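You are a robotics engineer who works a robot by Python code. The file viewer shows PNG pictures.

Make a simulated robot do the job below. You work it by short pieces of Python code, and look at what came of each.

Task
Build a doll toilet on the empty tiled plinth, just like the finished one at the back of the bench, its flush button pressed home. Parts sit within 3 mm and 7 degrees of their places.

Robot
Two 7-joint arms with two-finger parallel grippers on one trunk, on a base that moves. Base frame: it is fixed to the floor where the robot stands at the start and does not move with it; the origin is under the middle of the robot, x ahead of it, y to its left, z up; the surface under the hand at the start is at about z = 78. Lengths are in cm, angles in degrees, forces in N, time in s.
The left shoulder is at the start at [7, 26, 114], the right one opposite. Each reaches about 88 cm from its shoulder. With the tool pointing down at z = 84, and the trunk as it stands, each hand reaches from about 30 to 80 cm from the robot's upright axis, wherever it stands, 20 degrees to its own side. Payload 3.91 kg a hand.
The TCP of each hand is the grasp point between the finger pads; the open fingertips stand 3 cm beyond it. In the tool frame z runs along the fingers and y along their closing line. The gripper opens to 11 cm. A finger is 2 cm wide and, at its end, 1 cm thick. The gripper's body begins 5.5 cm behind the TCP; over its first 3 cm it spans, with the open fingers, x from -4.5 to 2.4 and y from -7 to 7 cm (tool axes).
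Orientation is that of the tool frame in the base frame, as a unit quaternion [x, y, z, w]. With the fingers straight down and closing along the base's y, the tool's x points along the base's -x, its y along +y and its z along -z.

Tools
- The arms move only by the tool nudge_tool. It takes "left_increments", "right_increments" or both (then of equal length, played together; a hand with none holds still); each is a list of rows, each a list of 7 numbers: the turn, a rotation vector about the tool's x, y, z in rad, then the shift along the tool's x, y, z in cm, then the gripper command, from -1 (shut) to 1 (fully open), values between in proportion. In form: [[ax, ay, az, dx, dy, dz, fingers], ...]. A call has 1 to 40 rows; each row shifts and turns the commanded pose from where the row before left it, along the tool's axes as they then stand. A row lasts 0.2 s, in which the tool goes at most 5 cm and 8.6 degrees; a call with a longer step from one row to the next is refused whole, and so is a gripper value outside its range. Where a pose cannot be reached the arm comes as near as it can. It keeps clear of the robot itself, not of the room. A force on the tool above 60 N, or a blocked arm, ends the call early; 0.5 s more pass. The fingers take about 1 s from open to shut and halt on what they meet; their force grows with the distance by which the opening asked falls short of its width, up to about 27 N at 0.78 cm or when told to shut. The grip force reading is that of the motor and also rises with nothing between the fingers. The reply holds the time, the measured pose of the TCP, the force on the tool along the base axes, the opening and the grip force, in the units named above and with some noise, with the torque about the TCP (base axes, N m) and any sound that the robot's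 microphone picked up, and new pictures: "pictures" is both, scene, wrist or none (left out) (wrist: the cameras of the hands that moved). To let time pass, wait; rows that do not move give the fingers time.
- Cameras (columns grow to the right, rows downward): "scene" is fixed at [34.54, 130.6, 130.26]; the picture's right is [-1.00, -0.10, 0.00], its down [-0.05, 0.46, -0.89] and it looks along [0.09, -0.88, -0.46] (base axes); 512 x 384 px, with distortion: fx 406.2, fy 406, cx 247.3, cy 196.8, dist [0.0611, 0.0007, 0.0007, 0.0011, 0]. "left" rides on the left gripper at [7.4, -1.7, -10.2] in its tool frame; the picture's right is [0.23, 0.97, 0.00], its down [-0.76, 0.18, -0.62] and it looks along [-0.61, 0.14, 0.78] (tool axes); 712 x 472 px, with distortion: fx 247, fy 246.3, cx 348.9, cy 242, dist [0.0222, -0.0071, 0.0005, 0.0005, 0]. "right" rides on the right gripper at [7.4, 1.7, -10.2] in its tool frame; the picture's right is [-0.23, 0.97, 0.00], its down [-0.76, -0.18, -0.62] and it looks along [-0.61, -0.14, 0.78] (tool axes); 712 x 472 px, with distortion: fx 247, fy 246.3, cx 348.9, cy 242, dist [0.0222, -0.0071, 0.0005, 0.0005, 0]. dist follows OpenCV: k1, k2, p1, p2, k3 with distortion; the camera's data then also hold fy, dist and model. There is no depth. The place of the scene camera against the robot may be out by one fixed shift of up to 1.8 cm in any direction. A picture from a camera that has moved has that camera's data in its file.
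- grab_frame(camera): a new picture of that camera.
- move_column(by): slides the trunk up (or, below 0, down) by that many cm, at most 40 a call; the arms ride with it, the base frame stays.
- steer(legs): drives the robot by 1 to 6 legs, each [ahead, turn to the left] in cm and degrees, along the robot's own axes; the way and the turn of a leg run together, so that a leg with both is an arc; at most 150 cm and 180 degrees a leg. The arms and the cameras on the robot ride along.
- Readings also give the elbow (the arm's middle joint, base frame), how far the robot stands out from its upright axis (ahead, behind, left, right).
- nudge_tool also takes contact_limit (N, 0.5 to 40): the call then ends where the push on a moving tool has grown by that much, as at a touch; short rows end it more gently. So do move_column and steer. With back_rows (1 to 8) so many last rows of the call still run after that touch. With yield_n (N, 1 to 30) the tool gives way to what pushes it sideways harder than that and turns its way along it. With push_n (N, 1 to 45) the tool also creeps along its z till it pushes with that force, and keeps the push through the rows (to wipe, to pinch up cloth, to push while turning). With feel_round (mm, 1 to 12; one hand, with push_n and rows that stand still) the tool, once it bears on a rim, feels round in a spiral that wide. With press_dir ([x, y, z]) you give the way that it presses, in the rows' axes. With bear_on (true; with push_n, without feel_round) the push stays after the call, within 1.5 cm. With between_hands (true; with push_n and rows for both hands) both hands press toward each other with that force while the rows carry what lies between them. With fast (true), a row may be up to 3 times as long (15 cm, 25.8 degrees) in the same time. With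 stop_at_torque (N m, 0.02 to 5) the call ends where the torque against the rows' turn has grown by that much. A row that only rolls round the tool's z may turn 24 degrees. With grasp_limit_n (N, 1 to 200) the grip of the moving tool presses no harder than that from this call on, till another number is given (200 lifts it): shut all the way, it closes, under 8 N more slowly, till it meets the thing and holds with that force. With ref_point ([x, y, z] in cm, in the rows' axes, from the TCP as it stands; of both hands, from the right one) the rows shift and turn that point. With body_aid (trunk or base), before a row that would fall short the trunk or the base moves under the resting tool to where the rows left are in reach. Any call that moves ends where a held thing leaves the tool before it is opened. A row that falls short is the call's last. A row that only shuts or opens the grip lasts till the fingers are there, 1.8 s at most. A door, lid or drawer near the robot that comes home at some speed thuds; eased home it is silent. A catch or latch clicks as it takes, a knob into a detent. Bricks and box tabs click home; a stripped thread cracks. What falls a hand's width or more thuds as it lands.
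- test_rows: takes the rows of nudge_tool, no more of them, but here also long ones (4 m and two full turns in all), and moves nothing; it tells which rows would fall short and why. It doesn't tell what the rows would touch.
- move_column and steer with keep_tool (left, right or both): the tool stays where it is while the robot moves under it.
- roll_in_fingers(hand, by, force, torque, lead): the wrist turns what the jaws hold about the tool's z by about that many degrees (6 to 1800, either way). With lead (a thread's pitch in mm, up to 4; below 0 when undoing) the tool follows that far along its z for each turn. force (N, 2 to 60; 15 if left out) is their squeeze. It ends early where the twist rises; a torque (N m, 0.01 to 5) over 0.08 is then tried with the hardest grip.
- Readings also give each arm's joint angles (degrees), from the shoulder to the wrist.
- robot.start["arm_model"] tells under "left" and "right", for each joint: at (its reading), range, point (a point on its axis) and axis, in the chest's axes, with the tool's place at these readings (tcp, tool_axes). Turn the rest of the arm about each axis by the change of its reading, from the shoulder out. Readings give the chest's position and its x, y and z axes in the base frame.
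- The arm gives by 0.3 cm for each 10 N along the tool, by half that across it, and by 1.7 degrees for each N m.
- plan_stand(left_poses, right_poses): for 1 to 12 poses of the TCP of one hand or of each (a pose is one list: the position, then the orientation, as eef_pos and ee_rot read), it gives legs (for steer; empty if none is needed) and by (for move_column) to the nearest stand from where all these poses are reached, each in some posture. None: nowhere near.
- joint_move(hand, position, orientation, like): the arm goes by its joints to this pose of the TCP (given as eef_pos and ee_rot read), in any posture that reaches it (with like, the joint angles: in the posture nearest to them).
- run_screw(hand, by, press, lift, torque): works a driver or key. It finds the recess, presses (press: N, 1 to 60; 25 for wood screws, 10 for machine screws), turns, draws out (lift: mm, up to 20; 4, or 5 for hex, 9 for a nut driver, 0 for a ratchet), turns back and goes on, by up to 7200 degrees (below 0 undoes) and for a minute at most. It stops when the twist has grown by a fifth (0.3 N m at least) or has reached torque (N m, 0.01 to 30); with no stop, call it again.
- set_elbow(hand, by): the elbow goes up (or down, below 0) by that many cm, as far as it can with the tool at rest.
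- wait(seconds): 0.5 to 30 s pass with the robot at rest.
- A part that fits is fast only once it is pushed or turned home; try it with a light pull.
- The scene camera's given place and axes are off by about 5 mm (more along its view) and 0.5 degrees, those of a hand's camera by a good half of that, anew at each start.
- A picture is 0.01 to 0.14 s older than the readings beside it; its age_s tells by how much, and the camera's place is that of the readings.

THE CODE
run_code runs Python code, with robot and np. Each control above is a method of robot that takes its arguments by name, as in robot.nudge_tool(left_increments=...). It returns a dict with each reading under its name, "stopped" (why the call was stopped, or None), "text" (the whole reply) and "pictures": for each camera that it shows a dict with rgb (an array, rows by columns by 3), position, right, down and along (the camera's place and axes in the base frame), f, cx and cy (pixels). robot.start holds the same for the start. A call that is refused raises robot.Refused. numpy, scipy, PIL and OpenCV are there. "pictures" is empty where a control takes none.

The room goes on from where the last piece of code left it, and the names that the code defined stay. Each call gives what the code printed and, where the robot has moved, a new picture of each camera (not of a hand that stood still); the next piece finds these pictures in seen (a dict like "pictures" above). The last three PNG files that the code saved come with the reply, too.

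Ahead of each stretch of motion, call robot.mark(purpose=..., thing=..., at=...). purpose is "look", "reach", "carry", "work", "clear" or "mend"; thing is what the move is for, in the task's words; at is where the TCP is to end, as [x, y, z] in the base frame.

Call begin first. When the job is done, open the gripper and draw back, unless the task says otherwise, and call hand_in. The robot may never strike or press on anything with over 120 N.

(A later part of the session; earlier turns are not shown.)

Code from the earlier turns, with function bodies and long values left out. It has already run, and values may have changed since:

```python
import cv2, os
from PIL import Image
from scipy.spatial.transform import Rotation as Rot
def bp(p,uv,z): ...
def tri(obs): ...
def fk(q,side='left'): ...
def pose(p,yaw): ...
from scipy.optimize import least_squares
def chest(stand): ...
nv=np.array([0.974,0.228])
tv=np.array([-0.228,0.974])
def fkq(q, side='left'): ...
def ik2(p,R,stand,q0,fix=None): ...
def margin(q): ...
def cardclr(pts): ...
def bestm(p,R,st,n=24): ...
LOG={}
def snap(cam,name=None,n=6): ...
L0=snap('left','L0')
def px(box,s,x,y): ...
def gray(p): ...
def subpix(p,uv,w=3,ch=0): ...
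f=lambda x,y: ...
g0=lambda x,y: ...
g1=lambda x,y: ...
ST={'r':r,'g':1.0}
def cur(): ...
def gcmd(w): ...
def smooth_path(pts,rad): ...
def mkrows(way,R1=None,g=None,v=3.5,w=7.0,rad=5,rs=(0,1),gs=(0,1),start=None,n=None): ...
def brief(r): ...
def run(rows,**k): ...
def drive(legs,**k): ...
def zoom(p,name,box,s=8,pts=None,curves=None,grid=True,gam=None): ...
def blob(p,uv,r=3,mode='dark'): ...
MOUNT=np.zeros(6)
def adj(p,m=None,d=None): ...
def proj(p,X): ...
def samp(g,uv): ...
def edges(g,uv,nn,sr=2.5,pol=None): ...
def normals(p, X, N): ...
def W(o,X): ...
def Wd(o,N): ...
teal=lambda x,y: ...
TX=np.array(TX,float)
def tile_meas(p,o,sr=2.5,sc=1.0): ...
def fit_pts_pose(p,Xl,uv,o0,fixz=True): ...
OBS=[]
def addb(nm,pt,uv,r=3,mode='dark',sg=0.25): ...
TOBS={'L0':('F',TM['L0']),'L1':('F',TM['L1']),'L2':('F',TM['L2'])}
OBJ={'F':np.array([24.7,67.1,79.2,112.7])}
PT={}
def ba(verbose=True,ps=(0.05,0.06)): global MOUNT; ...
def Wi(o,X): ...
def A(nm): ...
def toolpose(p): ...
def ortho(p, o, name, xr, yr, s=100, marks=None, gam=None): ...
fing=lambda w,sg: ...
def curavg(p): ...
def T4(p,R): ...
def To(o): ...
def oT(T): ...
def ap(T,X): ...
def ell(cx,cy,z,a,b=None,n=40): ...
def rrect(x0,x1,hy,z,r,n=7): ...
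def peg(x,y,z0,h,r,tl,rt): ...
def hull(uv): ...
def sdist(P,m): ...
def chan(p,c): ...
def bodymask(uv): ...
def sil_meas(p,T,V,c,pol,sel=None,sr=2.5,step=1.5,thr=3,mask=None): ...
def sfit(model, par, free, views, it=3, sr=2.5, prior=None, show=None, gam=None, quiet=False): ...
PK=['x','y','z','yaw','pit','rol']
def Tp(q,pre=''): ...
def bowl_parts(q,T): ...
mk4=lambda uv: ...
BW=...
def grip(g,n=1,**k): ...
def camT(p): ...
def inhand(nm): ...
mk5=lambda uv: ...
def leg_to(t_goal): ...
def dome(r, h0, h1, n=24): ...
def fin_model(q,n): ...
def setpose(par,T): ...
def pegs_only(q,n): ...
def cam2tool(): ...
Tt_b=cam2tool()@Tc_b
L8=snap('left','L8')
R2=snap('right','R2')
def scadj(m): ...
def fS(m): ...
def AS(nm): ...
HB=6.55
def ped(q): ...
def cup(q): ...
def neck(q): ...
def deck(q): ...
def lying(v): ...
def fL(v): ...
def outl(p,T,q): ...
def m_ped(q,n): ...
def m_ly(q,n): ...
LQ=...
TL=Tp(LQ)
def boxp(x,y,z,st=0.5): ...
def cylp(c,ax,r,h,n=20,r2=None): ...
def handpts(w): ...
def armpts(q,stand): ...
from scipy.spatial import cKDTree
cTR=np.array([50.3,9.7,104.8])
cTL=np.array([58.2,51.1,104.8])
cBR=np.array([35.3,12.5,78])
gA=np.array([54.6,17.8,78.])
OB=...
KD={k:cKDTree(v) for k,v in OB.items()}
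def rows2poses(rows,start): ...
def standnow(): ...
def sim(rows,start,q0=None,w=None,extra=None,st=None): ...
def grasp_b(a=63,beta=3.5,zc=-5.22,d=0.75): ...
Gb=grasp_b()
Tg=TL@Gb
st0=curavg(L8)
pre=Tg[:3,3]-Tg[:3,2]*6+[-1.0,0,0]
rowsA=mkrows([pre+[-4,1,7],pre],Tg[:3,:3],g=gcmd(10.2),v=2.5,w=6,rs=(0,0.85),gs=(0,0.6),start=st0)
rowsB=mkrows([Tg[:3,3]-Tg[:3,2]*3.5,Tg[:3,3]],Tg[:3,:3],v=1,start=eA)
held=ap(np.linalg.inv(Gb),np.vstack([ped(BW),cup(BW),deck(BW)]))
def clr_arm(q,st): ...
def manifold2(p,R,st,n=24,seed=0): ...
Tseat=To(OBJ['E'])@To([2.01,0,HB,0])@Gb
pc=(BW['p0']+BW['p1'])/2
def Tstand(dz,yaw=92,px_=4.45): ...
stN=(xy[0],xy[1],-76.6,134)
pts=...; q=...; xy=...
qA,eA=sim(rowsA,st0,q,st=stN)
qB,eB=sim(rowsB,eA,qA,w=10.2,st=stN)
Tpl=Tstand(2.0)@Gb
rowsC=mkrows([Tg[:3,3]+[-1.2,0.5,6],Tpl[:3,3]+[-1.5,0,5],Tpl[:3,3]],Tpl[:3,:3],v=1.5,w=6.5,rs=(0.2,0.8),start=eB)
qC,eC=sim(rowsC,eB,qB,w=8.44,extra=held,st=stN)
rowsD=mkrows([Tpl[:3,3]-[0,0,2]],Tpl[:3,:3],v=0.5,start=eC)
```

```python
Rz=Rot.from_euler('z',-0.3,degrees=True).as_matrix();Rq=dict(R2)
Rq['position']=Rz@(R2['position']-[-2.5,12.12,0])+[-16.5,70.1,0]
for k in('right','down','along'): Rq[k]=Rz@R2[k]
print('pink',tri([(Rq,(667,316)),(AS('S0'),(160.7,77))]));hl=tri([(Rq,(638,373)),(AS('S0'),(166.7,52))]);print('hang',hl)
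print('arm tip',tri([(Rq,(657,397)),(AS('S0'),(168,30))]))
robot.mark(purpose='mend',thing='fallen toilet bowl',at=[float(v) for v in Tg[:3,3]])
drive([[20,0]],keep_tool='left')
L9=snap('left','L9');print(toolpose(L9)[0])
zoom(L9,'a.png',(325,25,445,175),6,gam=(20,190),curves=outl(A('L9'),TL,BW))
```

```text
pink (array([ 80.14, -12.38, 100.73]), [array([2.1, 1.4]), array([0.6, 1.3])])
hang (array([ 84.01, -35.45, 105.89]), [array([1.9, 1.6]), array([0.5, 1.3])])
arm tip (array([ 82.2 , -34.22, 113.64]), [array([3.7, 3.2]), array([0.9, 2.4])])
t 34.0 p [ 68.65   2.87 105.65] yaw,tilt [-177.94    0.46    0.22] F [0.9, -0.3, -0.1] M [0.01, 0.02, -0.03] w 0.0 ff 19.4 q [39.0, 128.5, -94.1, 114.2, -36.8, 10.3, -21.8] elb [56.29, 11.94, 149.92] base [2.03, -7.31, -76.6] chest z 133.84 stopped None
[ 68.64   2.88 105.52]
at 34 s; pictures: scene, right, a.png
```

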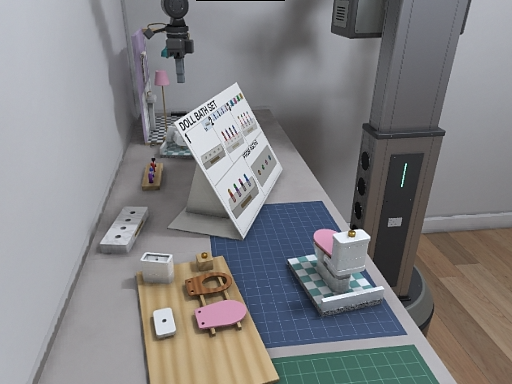

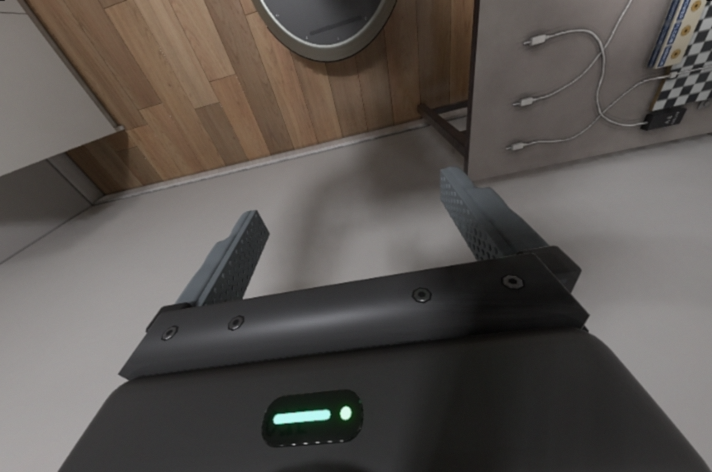

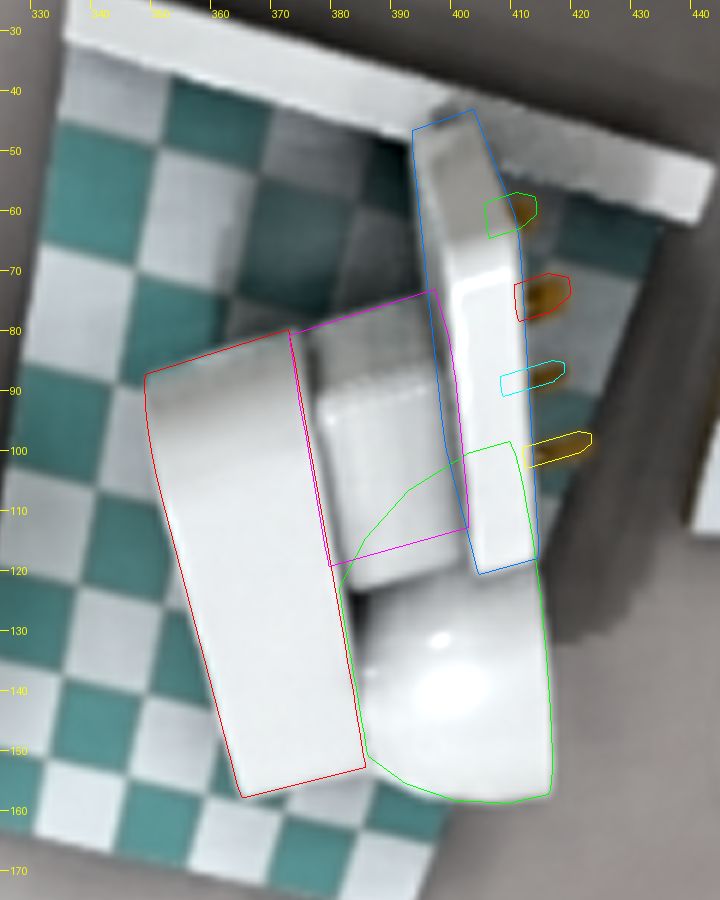

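```python
OB['room']=np.vstack([ap(To([84.2,-5.8,78,13.5]),boxp((0,1),(-45,0),(0,38),0.8)),cylp((83,-33,107),(0,0,1),2.6,2),cylp((85,-33,114.5),(0.97,0.23,0),0.8,4)]);KD['room']=cKDTree(OB['room'])
st0=curavg(L9)
rowsA=mkrows([pre+[-4,1,7],pre],Tg[:3,:3],g=gcmd(10.2),v=2.2,w=5.5,rs=(0,0.85),gs=(0,0.6),start=st0)
qA,eA=sim(rowsA,st0)
rowsB=mkrows([Tg[:3,3]-Tg[:3,2]*3.5,Tg[:3,3]],Tg[:3,:3],v=1,start=eA);qB,eB=sim(rowsB,eA,qA,w=10.2)
t=robot.test_rows(left_increments=rowsA+rowsB)['text'];print(t)
if t.startswith('every'):
    run(rowsA)
    L10=snap('left','L10');S2=snap('scene','S2');print(toolpose(L10)[0],pre)
    zoom(L10,'a.png',(230,60,480,300),5,curves=outl(A('L10'),TL,BW))
    zoom(S2,'b.png',(125,10,235,165),7)
```

```text
n 17 q [ 22.  88. -71.  99. -72. -13. -56.] margin 11 {'cam-lamp': (3.0, 9), 'body-lamp': (4.0, 16)}
n 8 q [ 17.  84. -76.  90. -61. -13. -63.] margin 13 {'fing-plinth': (0.3, 7), 'fing-bench': (1.5, 7), 'cam-lamp': (2.5, 7), 'body-lamp': (3.6, 2), 'j5-lamp': (3.7, 7), 'j6-lamp': (4.4, 7)}
every row is in reach
t 38.2 p [67.51 -3.9  89.52] yaw,tilt [125.    -2.52  30.08] F [0.1, 0.9, 0.2] M [-0.03, 0.0, -0.01] w 10.17 ff 0.1 q [21.4, 87.9, -70.3, 99.0, -72.0, -13.4, -56.4] elb [65.98, -1.99, 130.13] base [2.03, -7.3, -76.6] chest z 133.84 stopped None
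   | left joints allow a turn about the tool's z of: [110.0, -220.0]
[67.67 -3.78 89.57] [67.49 -3.82 89.56]
at 38 s; pictures: scene, left, a.png, b.png
```

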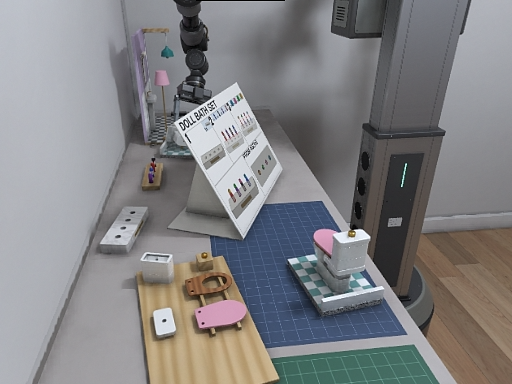

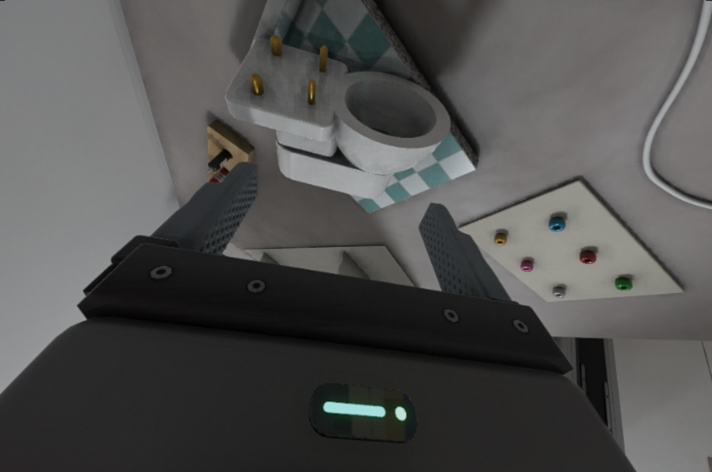

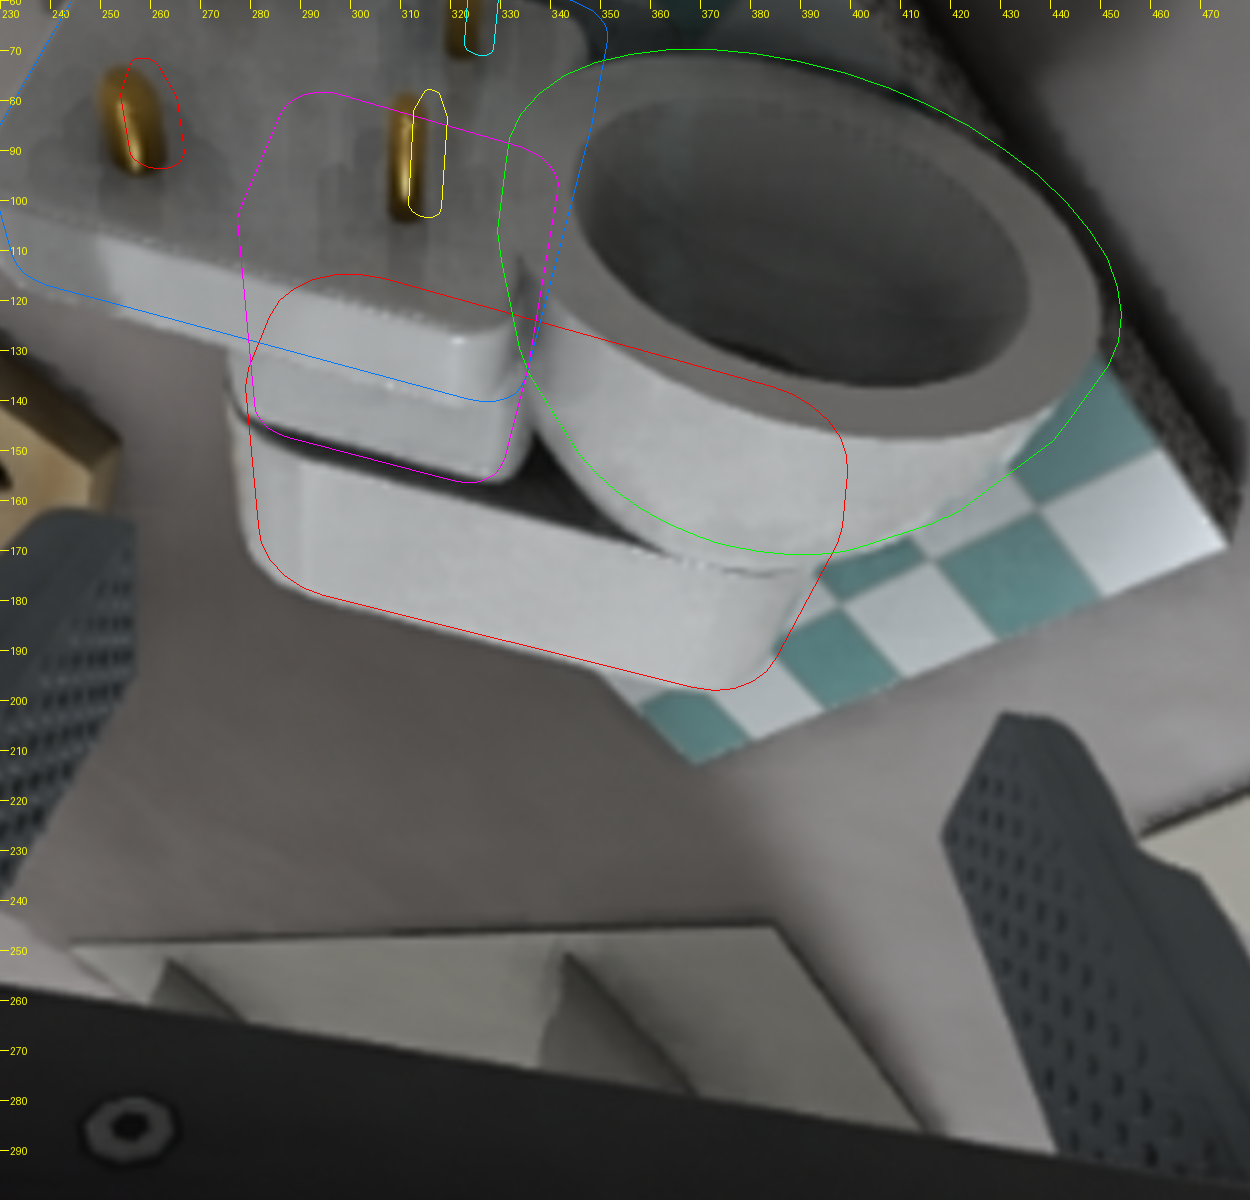

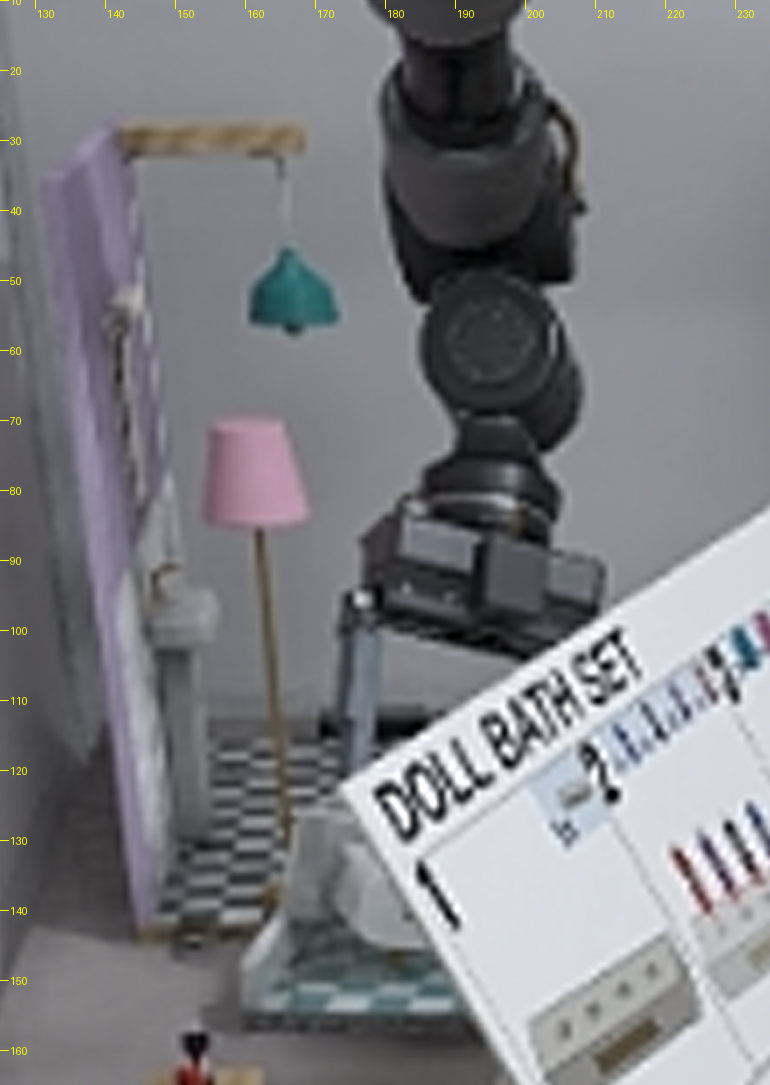

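```python
for nm in('L9','L10'):
    tm=tile_meas(adj(LOG[nm]),OBJ['E'],sr=4);print(nm,len(tm[0]));TOBS[nm]=('E',tm)
ba(ps=(0.08,0.08))
def m_ly2(q,n):
    if n!='L10': return m_ly(q,n)
    T=Tp(q);o=[(T,a[1],'br',1,None) for a in bowl_parts(q,T)[:4]]
    o.append((T,ell(q['ec'],0,0,q['ia'],q['ib']),'y',1,None))
    o.append((T,ped(q),'r',-1,lambda X:(X[:,2]<-HB+2.3)&(X[:,1]>0)))
    return o
LQ=sfit(m_ly2,LQ,PK,{n:(A(n),None) for n in('L8','L9','L10')},sr=4.5,it=5)
TL=Tp(LQ);Tg=TL@Gb;print(Tg[:3,3])
def tool_of(nm): return camT(A(nm))@np.linalg.inv(cam2tool())
Tn=tool_of('L10');print(Tn[:3,3]);st0=(Tn[:3,3],Tn[:3,:3])
rowsB=mkrows([Tg[:3,3]-Tg[:3,2]*3.5,Tg[:3,3]],Tg[:3,:3],v=1,start=st0);qB,eB=sim(rowsB,st0,w=10.2)
def fingcv(p,T,w): return [proj(p,ap(T,fing(w,s))) for s in(1,-1)]
zoom(L10,'a.png',(215,20,480,260),5,curves=outl(A('L10'),TL,BW)+fingcv(A('L10'),Tg,8.44))
```

```text
L9 98
L10 40
L0 pts rms 0.19 max fbut 0.23
L0 tile rms 0.18 D [-0.01 -0.03  0.02 -0.01  0.04  0.03]
L1 pts rms 0.17 max tr3 0.48
L1 tile rms 0.13 D [-0.01 -0.02  0.01 -0.01 -0.   -0.03]
L10 tile rms 0.46 D [ 0.03  0.02  0.09  0.07 -0.04  0.05]
L2 pts rms 0.13 max tr4 0.43
L2 tile rms 0.11 D [-0.05  0.02 -0.02  0.02  0.06  0.01]
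L3 pts rms 0.12 max tr4 0.27
L4 pts rms 0.17 max tr1 0.39
L5 pts rms 0.12 max tr1 0.35
L6 pts rms 0.07 max seatB 0.15
L7 tile rms 0.07 D [-0.01  0.03 -0.02  0.03 -0.02  0.03]
L8 tile rms 0.46 D [-0.01 -0.   -0.03 -0.03  0.06 -0.09]
L9 tile rms 0.2 D [ 0.03 -0.01  0.01  0.01 -0.02 -0.04]
mount [-0.42 -0.06 -0.06  0.31  0.24 -0.06] sd [0.09 0.13 0.15 0.09 0.14 0.13]
{'E': array([69.29, -0.03, 79.37,  2.6 ]), 'F': array([ 24.84,  66.99,  79.4 , 112.78])} 0.9999403199887734
   L8 0 11 med 0.48 sd 0.34
   L8 1 11 med 0.27 sd 0.45
   L8 2 8 med -0.08 sd 0.57
   L8 3 8 med 0.02 sd 0.55
   L8 4 73 med 0.13 sd 0.27
   L8 5 66 med 0.15 sd 0.49
   L8 6 25 med 0.44 sd 0.40
   L9 0 11 med 0.35 sd 0.17
   L9 1 11 med 0.22 sd 0.32
   L9 2 8 med -0.22 sd 0.42
   L9 3 8 med 0.01 sd 0.51
   L9 4 72 med 0.16 sd 0.26
   L9 5 70 med -0.12 sd 0.40
   L9 6 25 med 0.27 sd 0.44
   L10 0 38 med -0.30 sd 0.53
   L10 1 39 med 0.32 sd 0.41
   L10 2 36 med 0.02 sd 0.57
   L10 3 34 med 0.24 sd 0.28
   L10 4 148 med 0.03 sd 0.17
   L10 5 100 med 0.02 sd 0.56
{'x': '73.004(0.002)', 'y': '-3.320(0.003)', 'z': '83.355(0.004)', 'yaw': '31.386(0.031)', 'pit': '-14.622(0.054)', 'rol': '86.525(0.038)'}
[68.77 -0.85 84.55]
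[67.63 -3.8  89.48]
n 8 q [ 16.  85. -75.  90. -61. -13. -63.] margin 13 {'fing-plinth': (0.5, 7), 'fing-bench': (1.7, 7), 'cam-lamp': (2.5, 7), 'body-lamp': (3.6, 2), 'j5-lamp': (3.6, 7), 'j6-lamp': (4.4, 7)}
at 38 s; pictures: a.png
```

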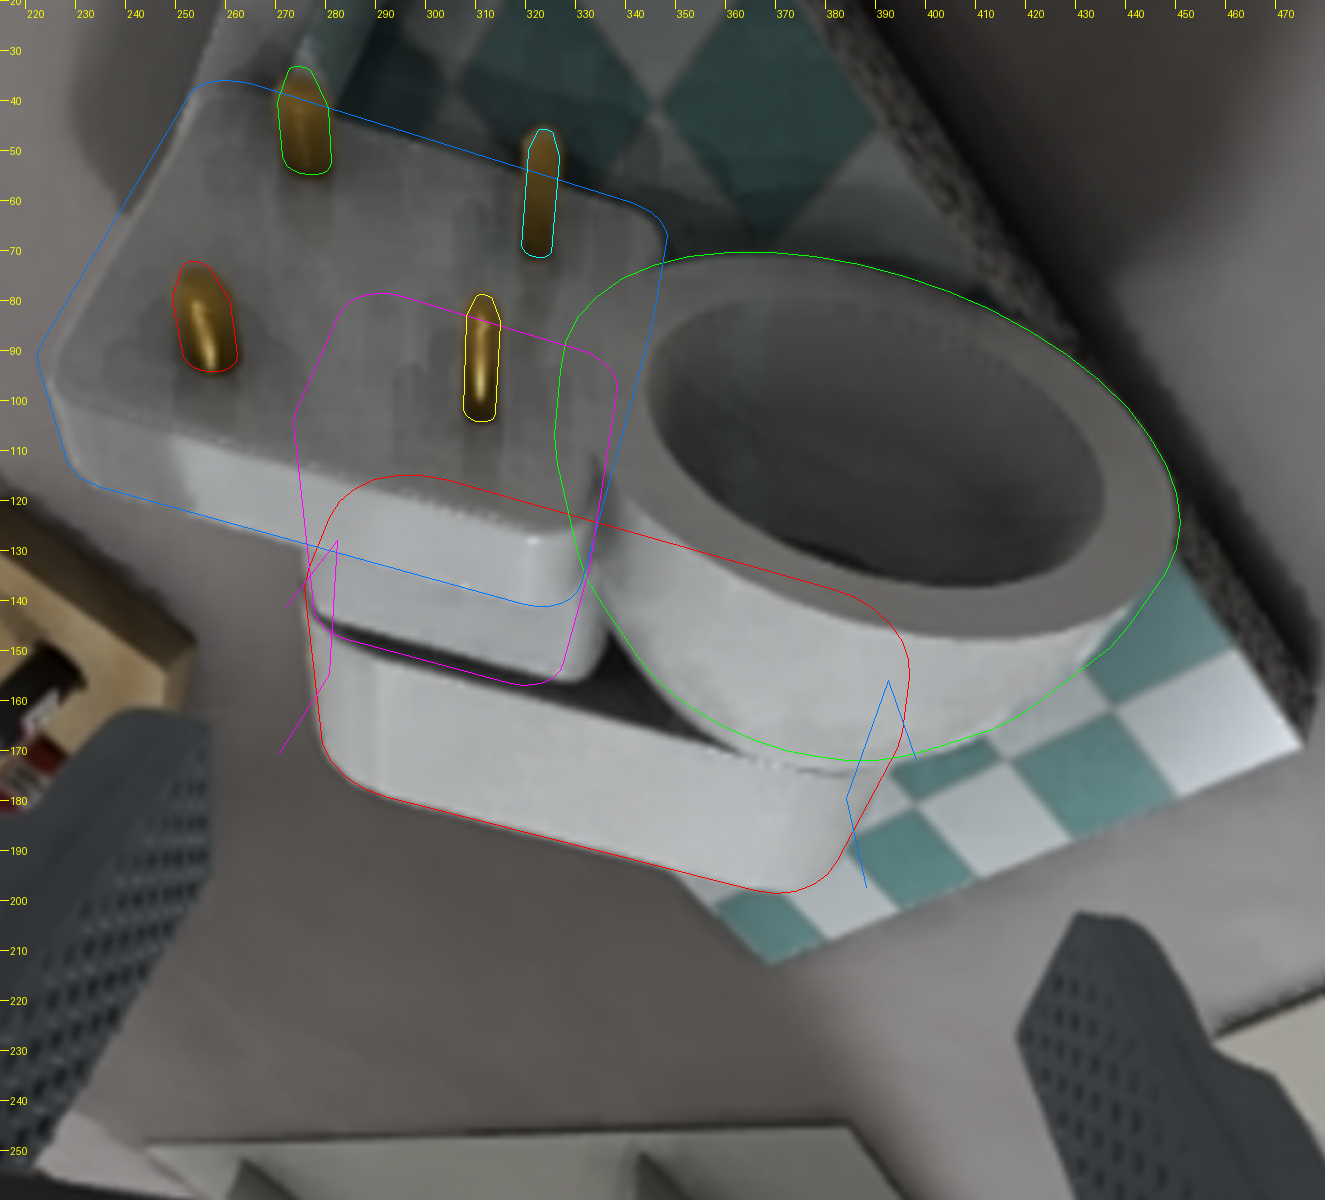

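```python
ims=[]
Ttc=cam2tool();pc_=dict(L0);pc_['position']=Ttc[:3,3];pc_['right'],pc_['down'],pc_['along']=Ttc[:3,:3].T
sheet=Image.new('RGB',(1500,1200))
k=0
for nm,w in(('L0',11),('L10',10.2),('L3',8.5)):
    for s in(-1,1):
        u=proj(pc_,[(1,s*w/2,3)])[0];b=(int(u[0])-22,int(u[1])-10,int(u[0])+18,int(u[1])+38)
        zoom(LOG[nm],'t.png',b,12,curves=[proj(pc_,fing(w,s))],gam=(10,150));sheet.paste(Image.open('t.png'),((k//2)*500,(k%2)*600));k+=1;print(nm,s,u,proj(pc_,[(-1,s*w/2,3)])[0])
os.remove('t.png');sheet.save('a.png')
```

```text
L0 -1 [250.42 163.89] [251.04 195.46]
L0 1 [434.43 203.56] [421.2  229.16]
L10 -1 [257.88 165.52] [257.88 196.83]
L10 1 [428.38 202.27] [415.55 228.05]
L3 -1 [273.51 168.93] [272.23 199.68]
L3 1 [415.37 199.51] [403.45 225.67]
at 38 s; pictures: a.png
```

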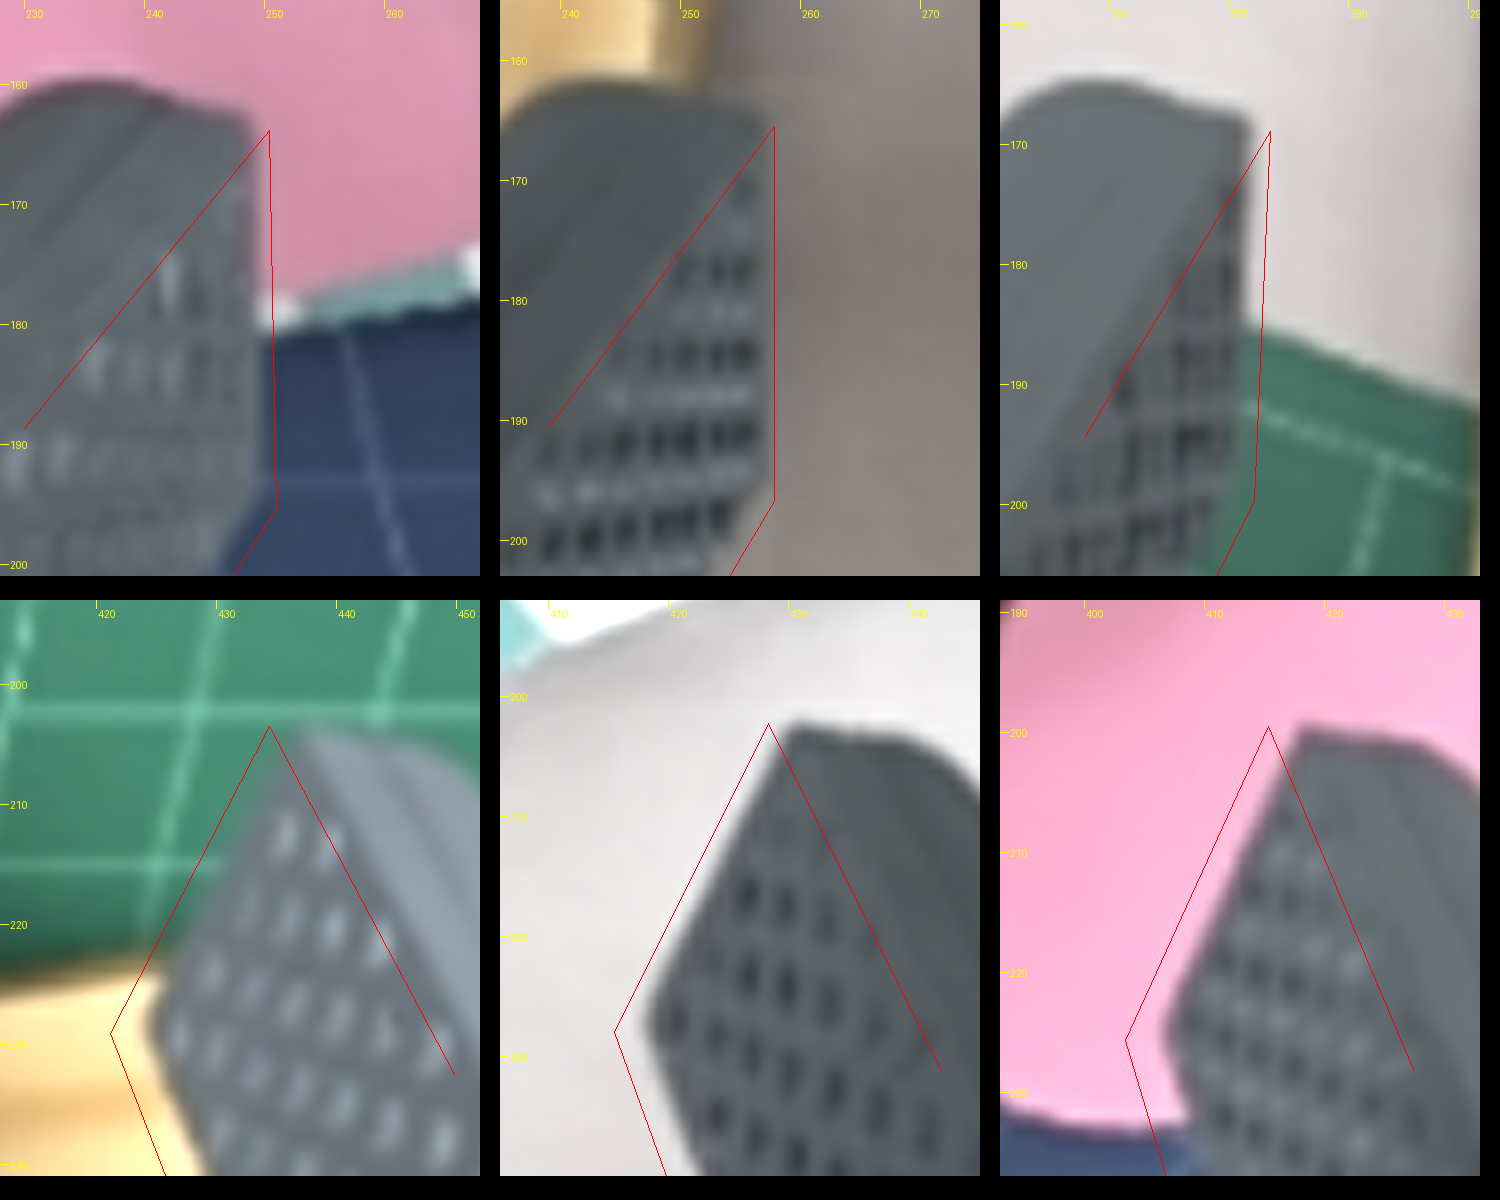

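```python
FO=[(11,-1,1,(249.0,162.4)),(11,1,1,(436.8,203.2)),(11,-1,-1,(249.6,193.8)),(11,1,-1,(423.8,228.3)),(10.19,-1,1,(256.9,164)),(10.19,1,1,(429.9,202)),(10.19,-1,-1,(256.8,195)),(10.19,1,-1,(417.6,227.2)),(8.52,-1,1,(272,167.5)),(8.52,1,1,(417.8,199.2)),(8.52,-1,-1,(270.5,198)),(8.52,1,-1,(406.2,225)),(0.16,-1,1,(345.5,184)),(0.16,1,1,(350.5,185.5))]
Tnom=cam2tool()@np.linalg.inv(T4(MOUNT[3:],Rot.from_rotvec(np.radians(MOUNT[:3])).as_matrix()))
pn=dict(L0);pn['position']=Tnom[:3,3];pn['right'],pn['down'],pn['along']=Tnom[:3,:3].T
def ba(verbose=True,ps=(0.1,0.08)):
    global MOUNT
    pics=sorted({o[0] for o in OBS}|set(TOBS));pts=sorted({o[1] for o in OBS});objs=sorted({v[0] for v in TOBS.values()})
    for k in pts:
        if k not in PT: PT[k]=tri([(LOG[o[0]],o[2]) for o in OBS if o[1]==k])[0]
    x0=np.r_[MOUNT,np.concatenate([LOG[n].get('D',np.zeros(6)) for n in pics]),np.concatenate([PT[k] for k in pts]),np.concatenate([OBJ[k] for k in objs]),0,0.07,0]
    by={n:[o for o in OBS if o[0]==n] for n in pics}
    def un(x):
        a=6;D=x[a:a+6*len(pics)].reshape(-1,6);a+=6*len(pics);P=dict(zip(pts,x[a:a+3*len(pts)].reshape(-1,3)));a+=3*len(pts)
        return x[:6],D,P,dict(zip(objs,x[a:-3].reshape(-1,4))),x[-3:]
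    def f(x,rep=False):
        m,D,P,O,fo=un(x);res=[m[:3]/0.3,m[3:]/0.25,(D[:,:3]/ps[0]).ravel(),(D[:,3:]/ps[1]).ravel(),fo/[0.05,0.1,0.05]]
        e=proj(adj(pn,m),[(sx*(1+fo[0]),sy*(w/2+fo[1]),3+fo[2]) for w,sy,sx,_ in FO])-np.array([a[3] for a in FO]);res.append(e.ravel()/0.6)
        if rep: print('finger rms',e.std().round(2),fo)
        for i,n in enumerate(pics):
            p=adj(LOG[n],m,D[i])
            if by[n]:
                e=proj(p,[P[o[1]] for o in by[n]])-np.array([o[2] for o in by[n]]);res.append((e/np.array([o[3] for o in by[n]])[:,None]).ravel())
            if n in TOBS:
                k,(ix,mm,nn)=TOBS[n];e=((proj(p,W(O[k],TX[ix]))-mm)*nn).sum(1);res.append(e/0.3)
                if rep: print(n,'tile mad',np.median(np.abs(e)).round(2),'D',D[i])
        return np.concatenate(res)
    s=least_squares(f,x0,loss='soft_l1',f_scale=1.5);m,D,P,O,fo=un(s.x)
    MOUNT=m.copy();PT.update(P);OBJ.update(O)
    for i,n in enumerate(pics): LOG[n]['D']=D[i].copy()
    if verbose:
        f(s.x,True);C=np.linalg.inv(s.jac.T@s.jac);print('mount',m,'sd',np.sqrt(np.diag(C))[:6]);print(O)
for n,(k,(ix,mm,nn)) in list(TOBS.items()):
    e=((proj(A(n),W(OBJ[k],TX[ix]))-mm)*nn).sum(1);ok=np.abs(e)<0.6;TOBS[n]=(k,(ix[ok],mm[ok],nn[ok]))
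ba()
LQ=sfit(m_ly2,LQ,PK,{n:(A(n),None) for n in('L8','L9','L10')},sr=3,it=3,quiet=True)
TL=Tp(LQ);Tg=TL@Gb;Tn=tool_of('L10');st0=(Tn[:3,3],Tn[:3,:3]);print(Tg[:3,3],Tn[:3,3])
rowsB=mkrows([Tg[:3,3]-Tg[:3,2]*3.5,Tg[:3,3]],Tg[:3,:3],v=1,start=st0,g=gcmd(9.9))
run(rowsB,contact_limit=5)
L11=snap('left','L11');print(toolpose(L11)[0])
zoom(L11,'a.png',(190,60,500,310),4.5,curves=outl(A('L11'),TL,BW))
```

```text
finger rms 0.27 [-0.02  0.09 -0.01]
L0 tile mad 0.1 D [ 0.02 -0.03  0.01  0.01  0.01  0.01]
L1 tile mad 0.12 D [-0.   -0.02  0.02 -0.   -0.01 -0.04]
L10 tile mad 0.08 D [ 0.02  0.03  0.09  0.11 -0.04  0.03]
L2 tile mad 0.08 D [-0.07  0.05 -0.02  0.02  0.04  0.01]
L7 tile mad 0.05 D [-0.02  0.03 -0.01  0.02 -0.01  0.03]
L8 tile mad 0.06 D [-0.01 -0.   -0.05 -0.04  0.04 -0.1 ]
L9 tile mad 0.08 D [ 0.04 -0.02  0.02 -0.   -0.02 -0.05]
mount [-0.36 -0.01 -0.14  0.26  0.31 -0.02] sd [0.08 0.09 0.09 0.03 0.04 0.07]
{'E': array([69.25,  0.01, 79.37,  2.68]), 'F': array([ 24.86,  66.97,  79.42, 112.85])}
{'x': '72.964(0.002)', 'y': '-3.276(0.003)', 'z': '83.377(0.004)', 'yaw': '31.526(0.032)', 'pit': '-14.643(0.054)', 'rol': '86.449(0.038)'}
[68.73 -0.81 84.57] [67.61 -3.84 89.47]
t 41.3 p [68.77 -0.79 84.65] yaw,tilt [124.44  -2.45  29.68] F [-0.9, 0.4, -0.3] M [0.01, -0.02, -0.02] w 9.92 ff 0.1 q [16.0, 84.6, -74.2, 90.5, -61.1, -13.2, -63.0] elb [65.88, -2.03, 127.78] base [2.03, -7.3, -76.6] chest z 133.84 stopped None
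   | left joints allow a turn about the tool's z of: [110.0, -230.0]
[68.82 -0.74 84.6 ]
at 41 s; pictures: scene, left, a.png
```

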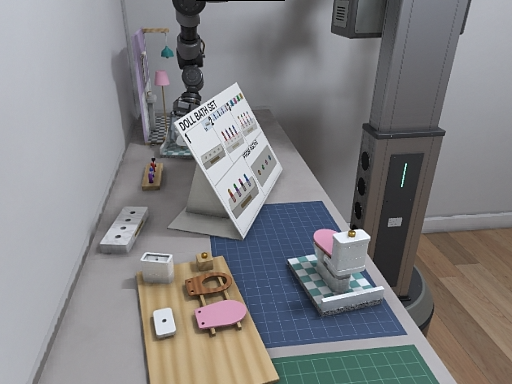

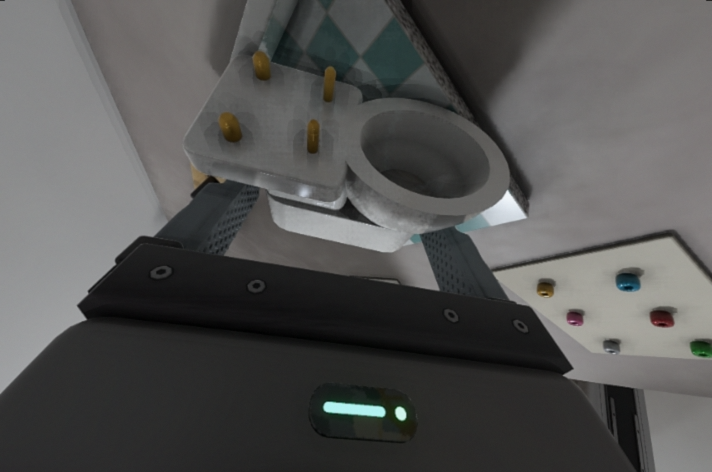

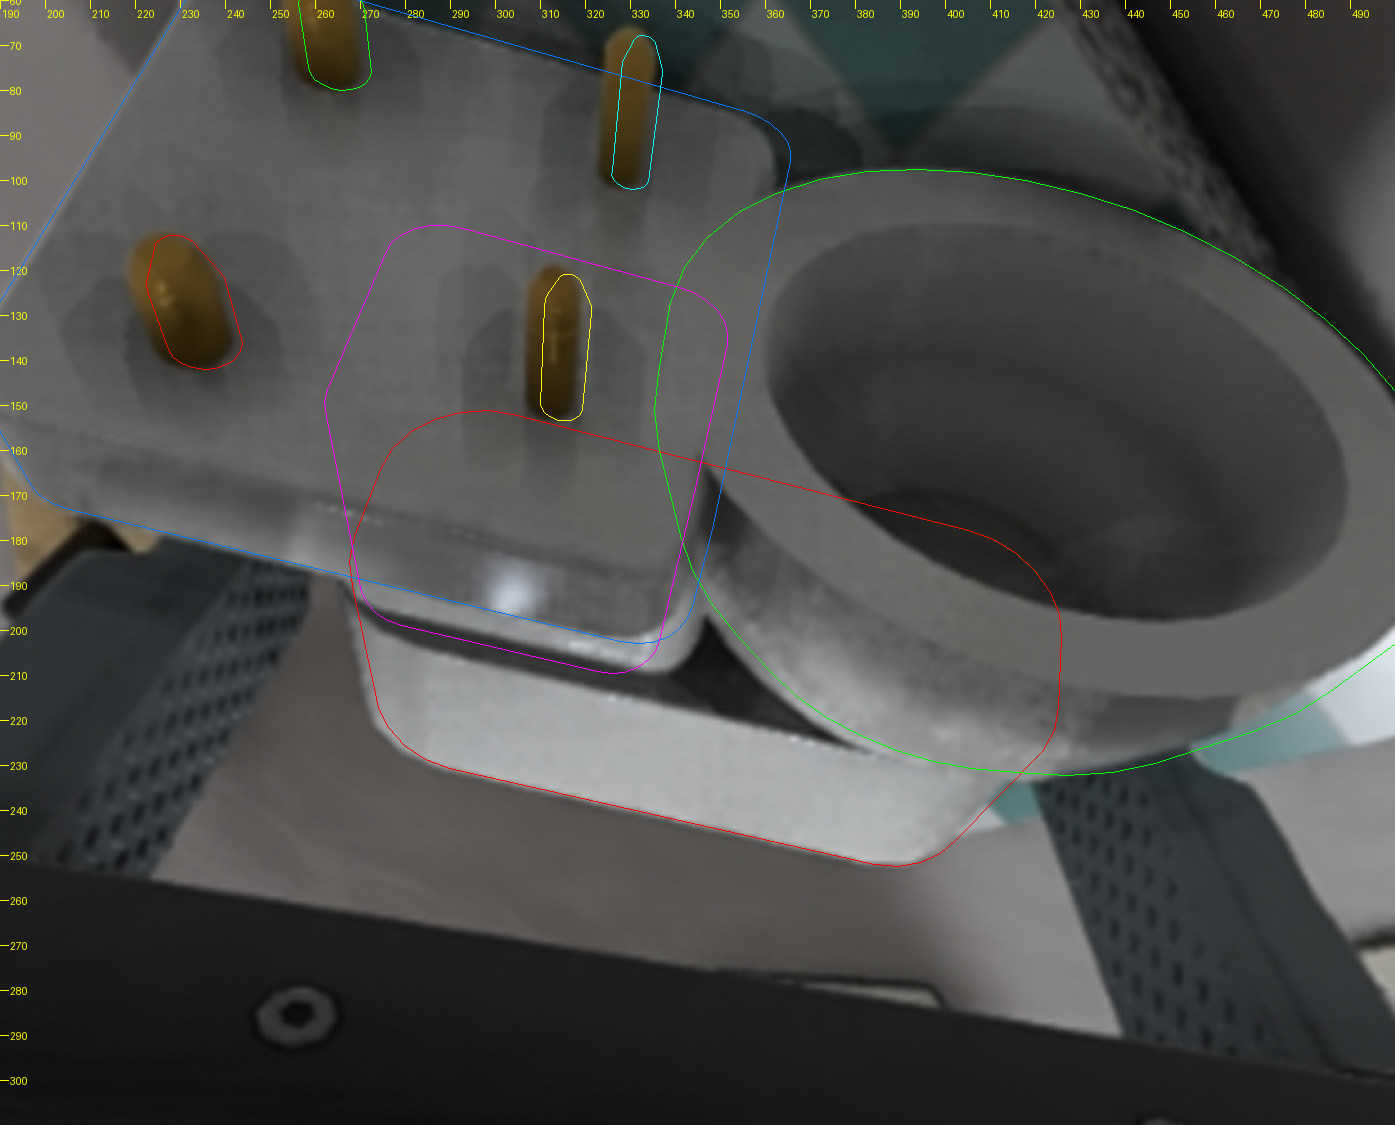

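```python
run([[0,0,0,0,0,0,gcmd(w)] for w in(9.0,8.3)]+[[0,0,0,0,0,0,-1.0]])
L12=snap('left','L12')
def m_hand(q,n):
    T=Tp(q);o=[(T,a[1],'br',1,None) for a in bowl_parts(q,T)[:4]]
    o.append((T,ell(q['ec'],0,0,q['ia'],q['ib']),'y',1,None))
    o.append((T,ped(q),'r',-1,lambda X:(X[:,2]<-HB+0.5)&(X[:,1]>0.7)))
    return o
H12=sfit(m_hand,LQ,PK,{'L12':(A('L12'),None)},sr=6,it=6,show={'a.png':('L12',(180,40,520,290),4)})
Gnow=np.linalg.inv(Tp(H12))@tool_of('L12');print('tool in bowl',Gnow[:3,3],Gb[:3,3],np.degrees(Rot.from_matrix(Gb[:3,:3].T@Gnow[:3,:3]).as_rotvec()))
```

```text
t 43.6 p [68.74 -0.78 84.64] yaw,tilt [124.46  -2.58  28.91] F [0.2, -0.5, 0.2] M [-0.01, 0.06, 0.0] w 8.61 ff 26.7 q [15.6, 85.0, -74.3, 91.0, -60.1, -13.1, -63.0] elb [65.61, -1.74, 127.95] base [2.03, -7.3, -76.6] chest z 133.83 stopped None
   | left joints allow a turn about the tool's z of: [110.0, -230.0]
   L12 0 51 med 0.34 sd 0.50
   L12 1 51 med 0.47 sd 0.44
   L12 2 55 med 0.15 sd 0.67
   L12 3 47 med 0.51 sd 0.45
   L12 4 220 med 0.05 sd 0.21
   L12 5 99 med 0.04 sd 0.29
{'x': '72.949(0.002)', 'y': '-3.249(0.004)', 'z': '83.483(0.003)', 'yaw': '31.642(0.037)', 'pit': '-14.696(0.040)', 'rol': '86.337(0.023)'}
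tool in bowl [-1.93  1.96 -4.27] [-1.95  2.   -4.2 ] [-0.08  0.17  0.09]
at 44 s; pictures: scene, left, a.png
```

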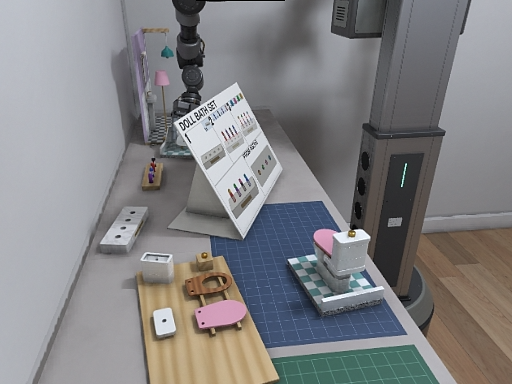

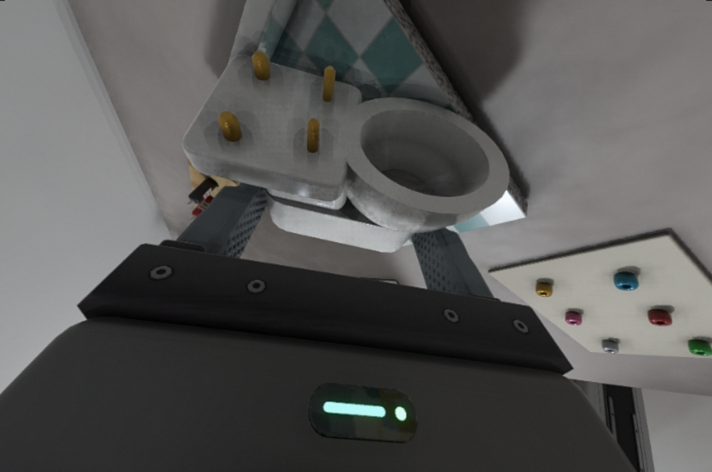

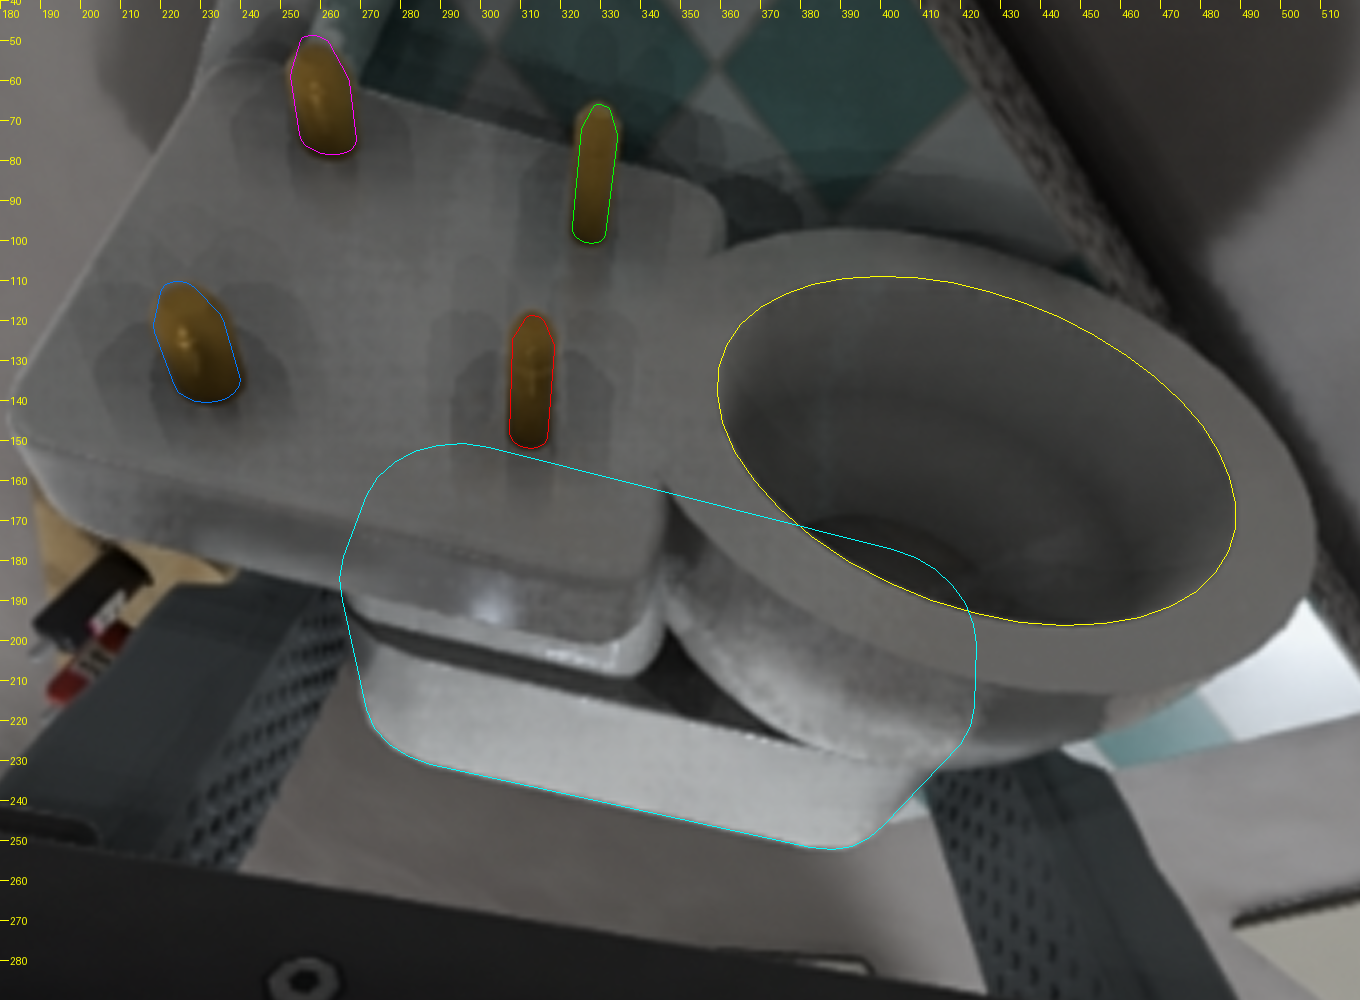

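```python
OB['plinth']=ap(To(OBJ['E']),np.vstack([boxp((-8,8),(-6,6),(-1.2,0.0),0.3),boxp((7.2,8),(-6,6),(0,2.2),0.3),cylp((1.72,0,0.42),(0,0,1),0.27,0.42,8),cylp((-1.72,0,0.42),(0,0,1),0.27,0.42,8)]));KD['plinth']=cKDTree(OB['plinth'])
Tn=tool_of('L12');st0=(Tn[:3,3],Tn[:3,:3]);p0=Tn[:3,3]
held=ap(np.linalg.inv(Gnow),np.vstack([ped(BW),cup(BW),deck(BW)]))
for yaw in(92,100):
    Tpl=Tstand(1.6,yaw,4.5)@Gnow
    rowsC=mkrows([p0+[-0.2,0,2.5],p0+[-2,0.3,5],Tpl[:3,3]+[-2.0,-0.5,5],Tpl[:3,3]+[0,0,2],Tpl[:3,3]],Tpl[:3,:3],v=1.2,w=6,rad=2,rs=(0.22,0.85),start=st0)
    qC,eC=sim(rowsC[5:],rows2poses(rowsC,st0)[4][:2],w=8.6,extra=held);print(len(rowsC),robot.test_rows(left_increments=rowsC)['text'])
    Tz=Tstand(0,yaw,4.5);print(Wi(OBJ['E'],ap(Tz,ped(BW)))[:,0].min(),Wi(OBJ['E'],ap(Tz,ped(BW)))[:,0].max())
```

```text
n 27 q [   4.   71. -106.   94.   59.  -84.  -50.] margin 16 {'held-plinth': (0.8, 23), 'fing-plinth': (1.5, 26), 'cam-lamp': (2.0, 5), 'body-plinth': (2.3, 26), 'held-bench': (2.9, 0), 'fing-bench': (2.9, 26), 'j5-card': (3.6, 19), 'body-bench': (3.7, 26), 'j5-lamp': (4.2, 0)}
32 every row is in reach
2.5928425236033315 6.407157476396668
n 28 q [ -0.  70. -70.  93. -63. -85.  43.] margin 9 {'held-plinth': (0.4, 24), 'fing-plinth': (0.8, 27), 'cam-lamp': (1.8, 5), 'body-plinth': (2.3, 27), 'held-bench': (2.9, 0), 'fing-bench': (2.9, 27), 'body-bench': (3.7, 27), 'j5-lamp': (4.1, 0)}
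33 every row is in reach
2.1995994721353536 6.800400527864632
at 44 s; pictures: scene
```

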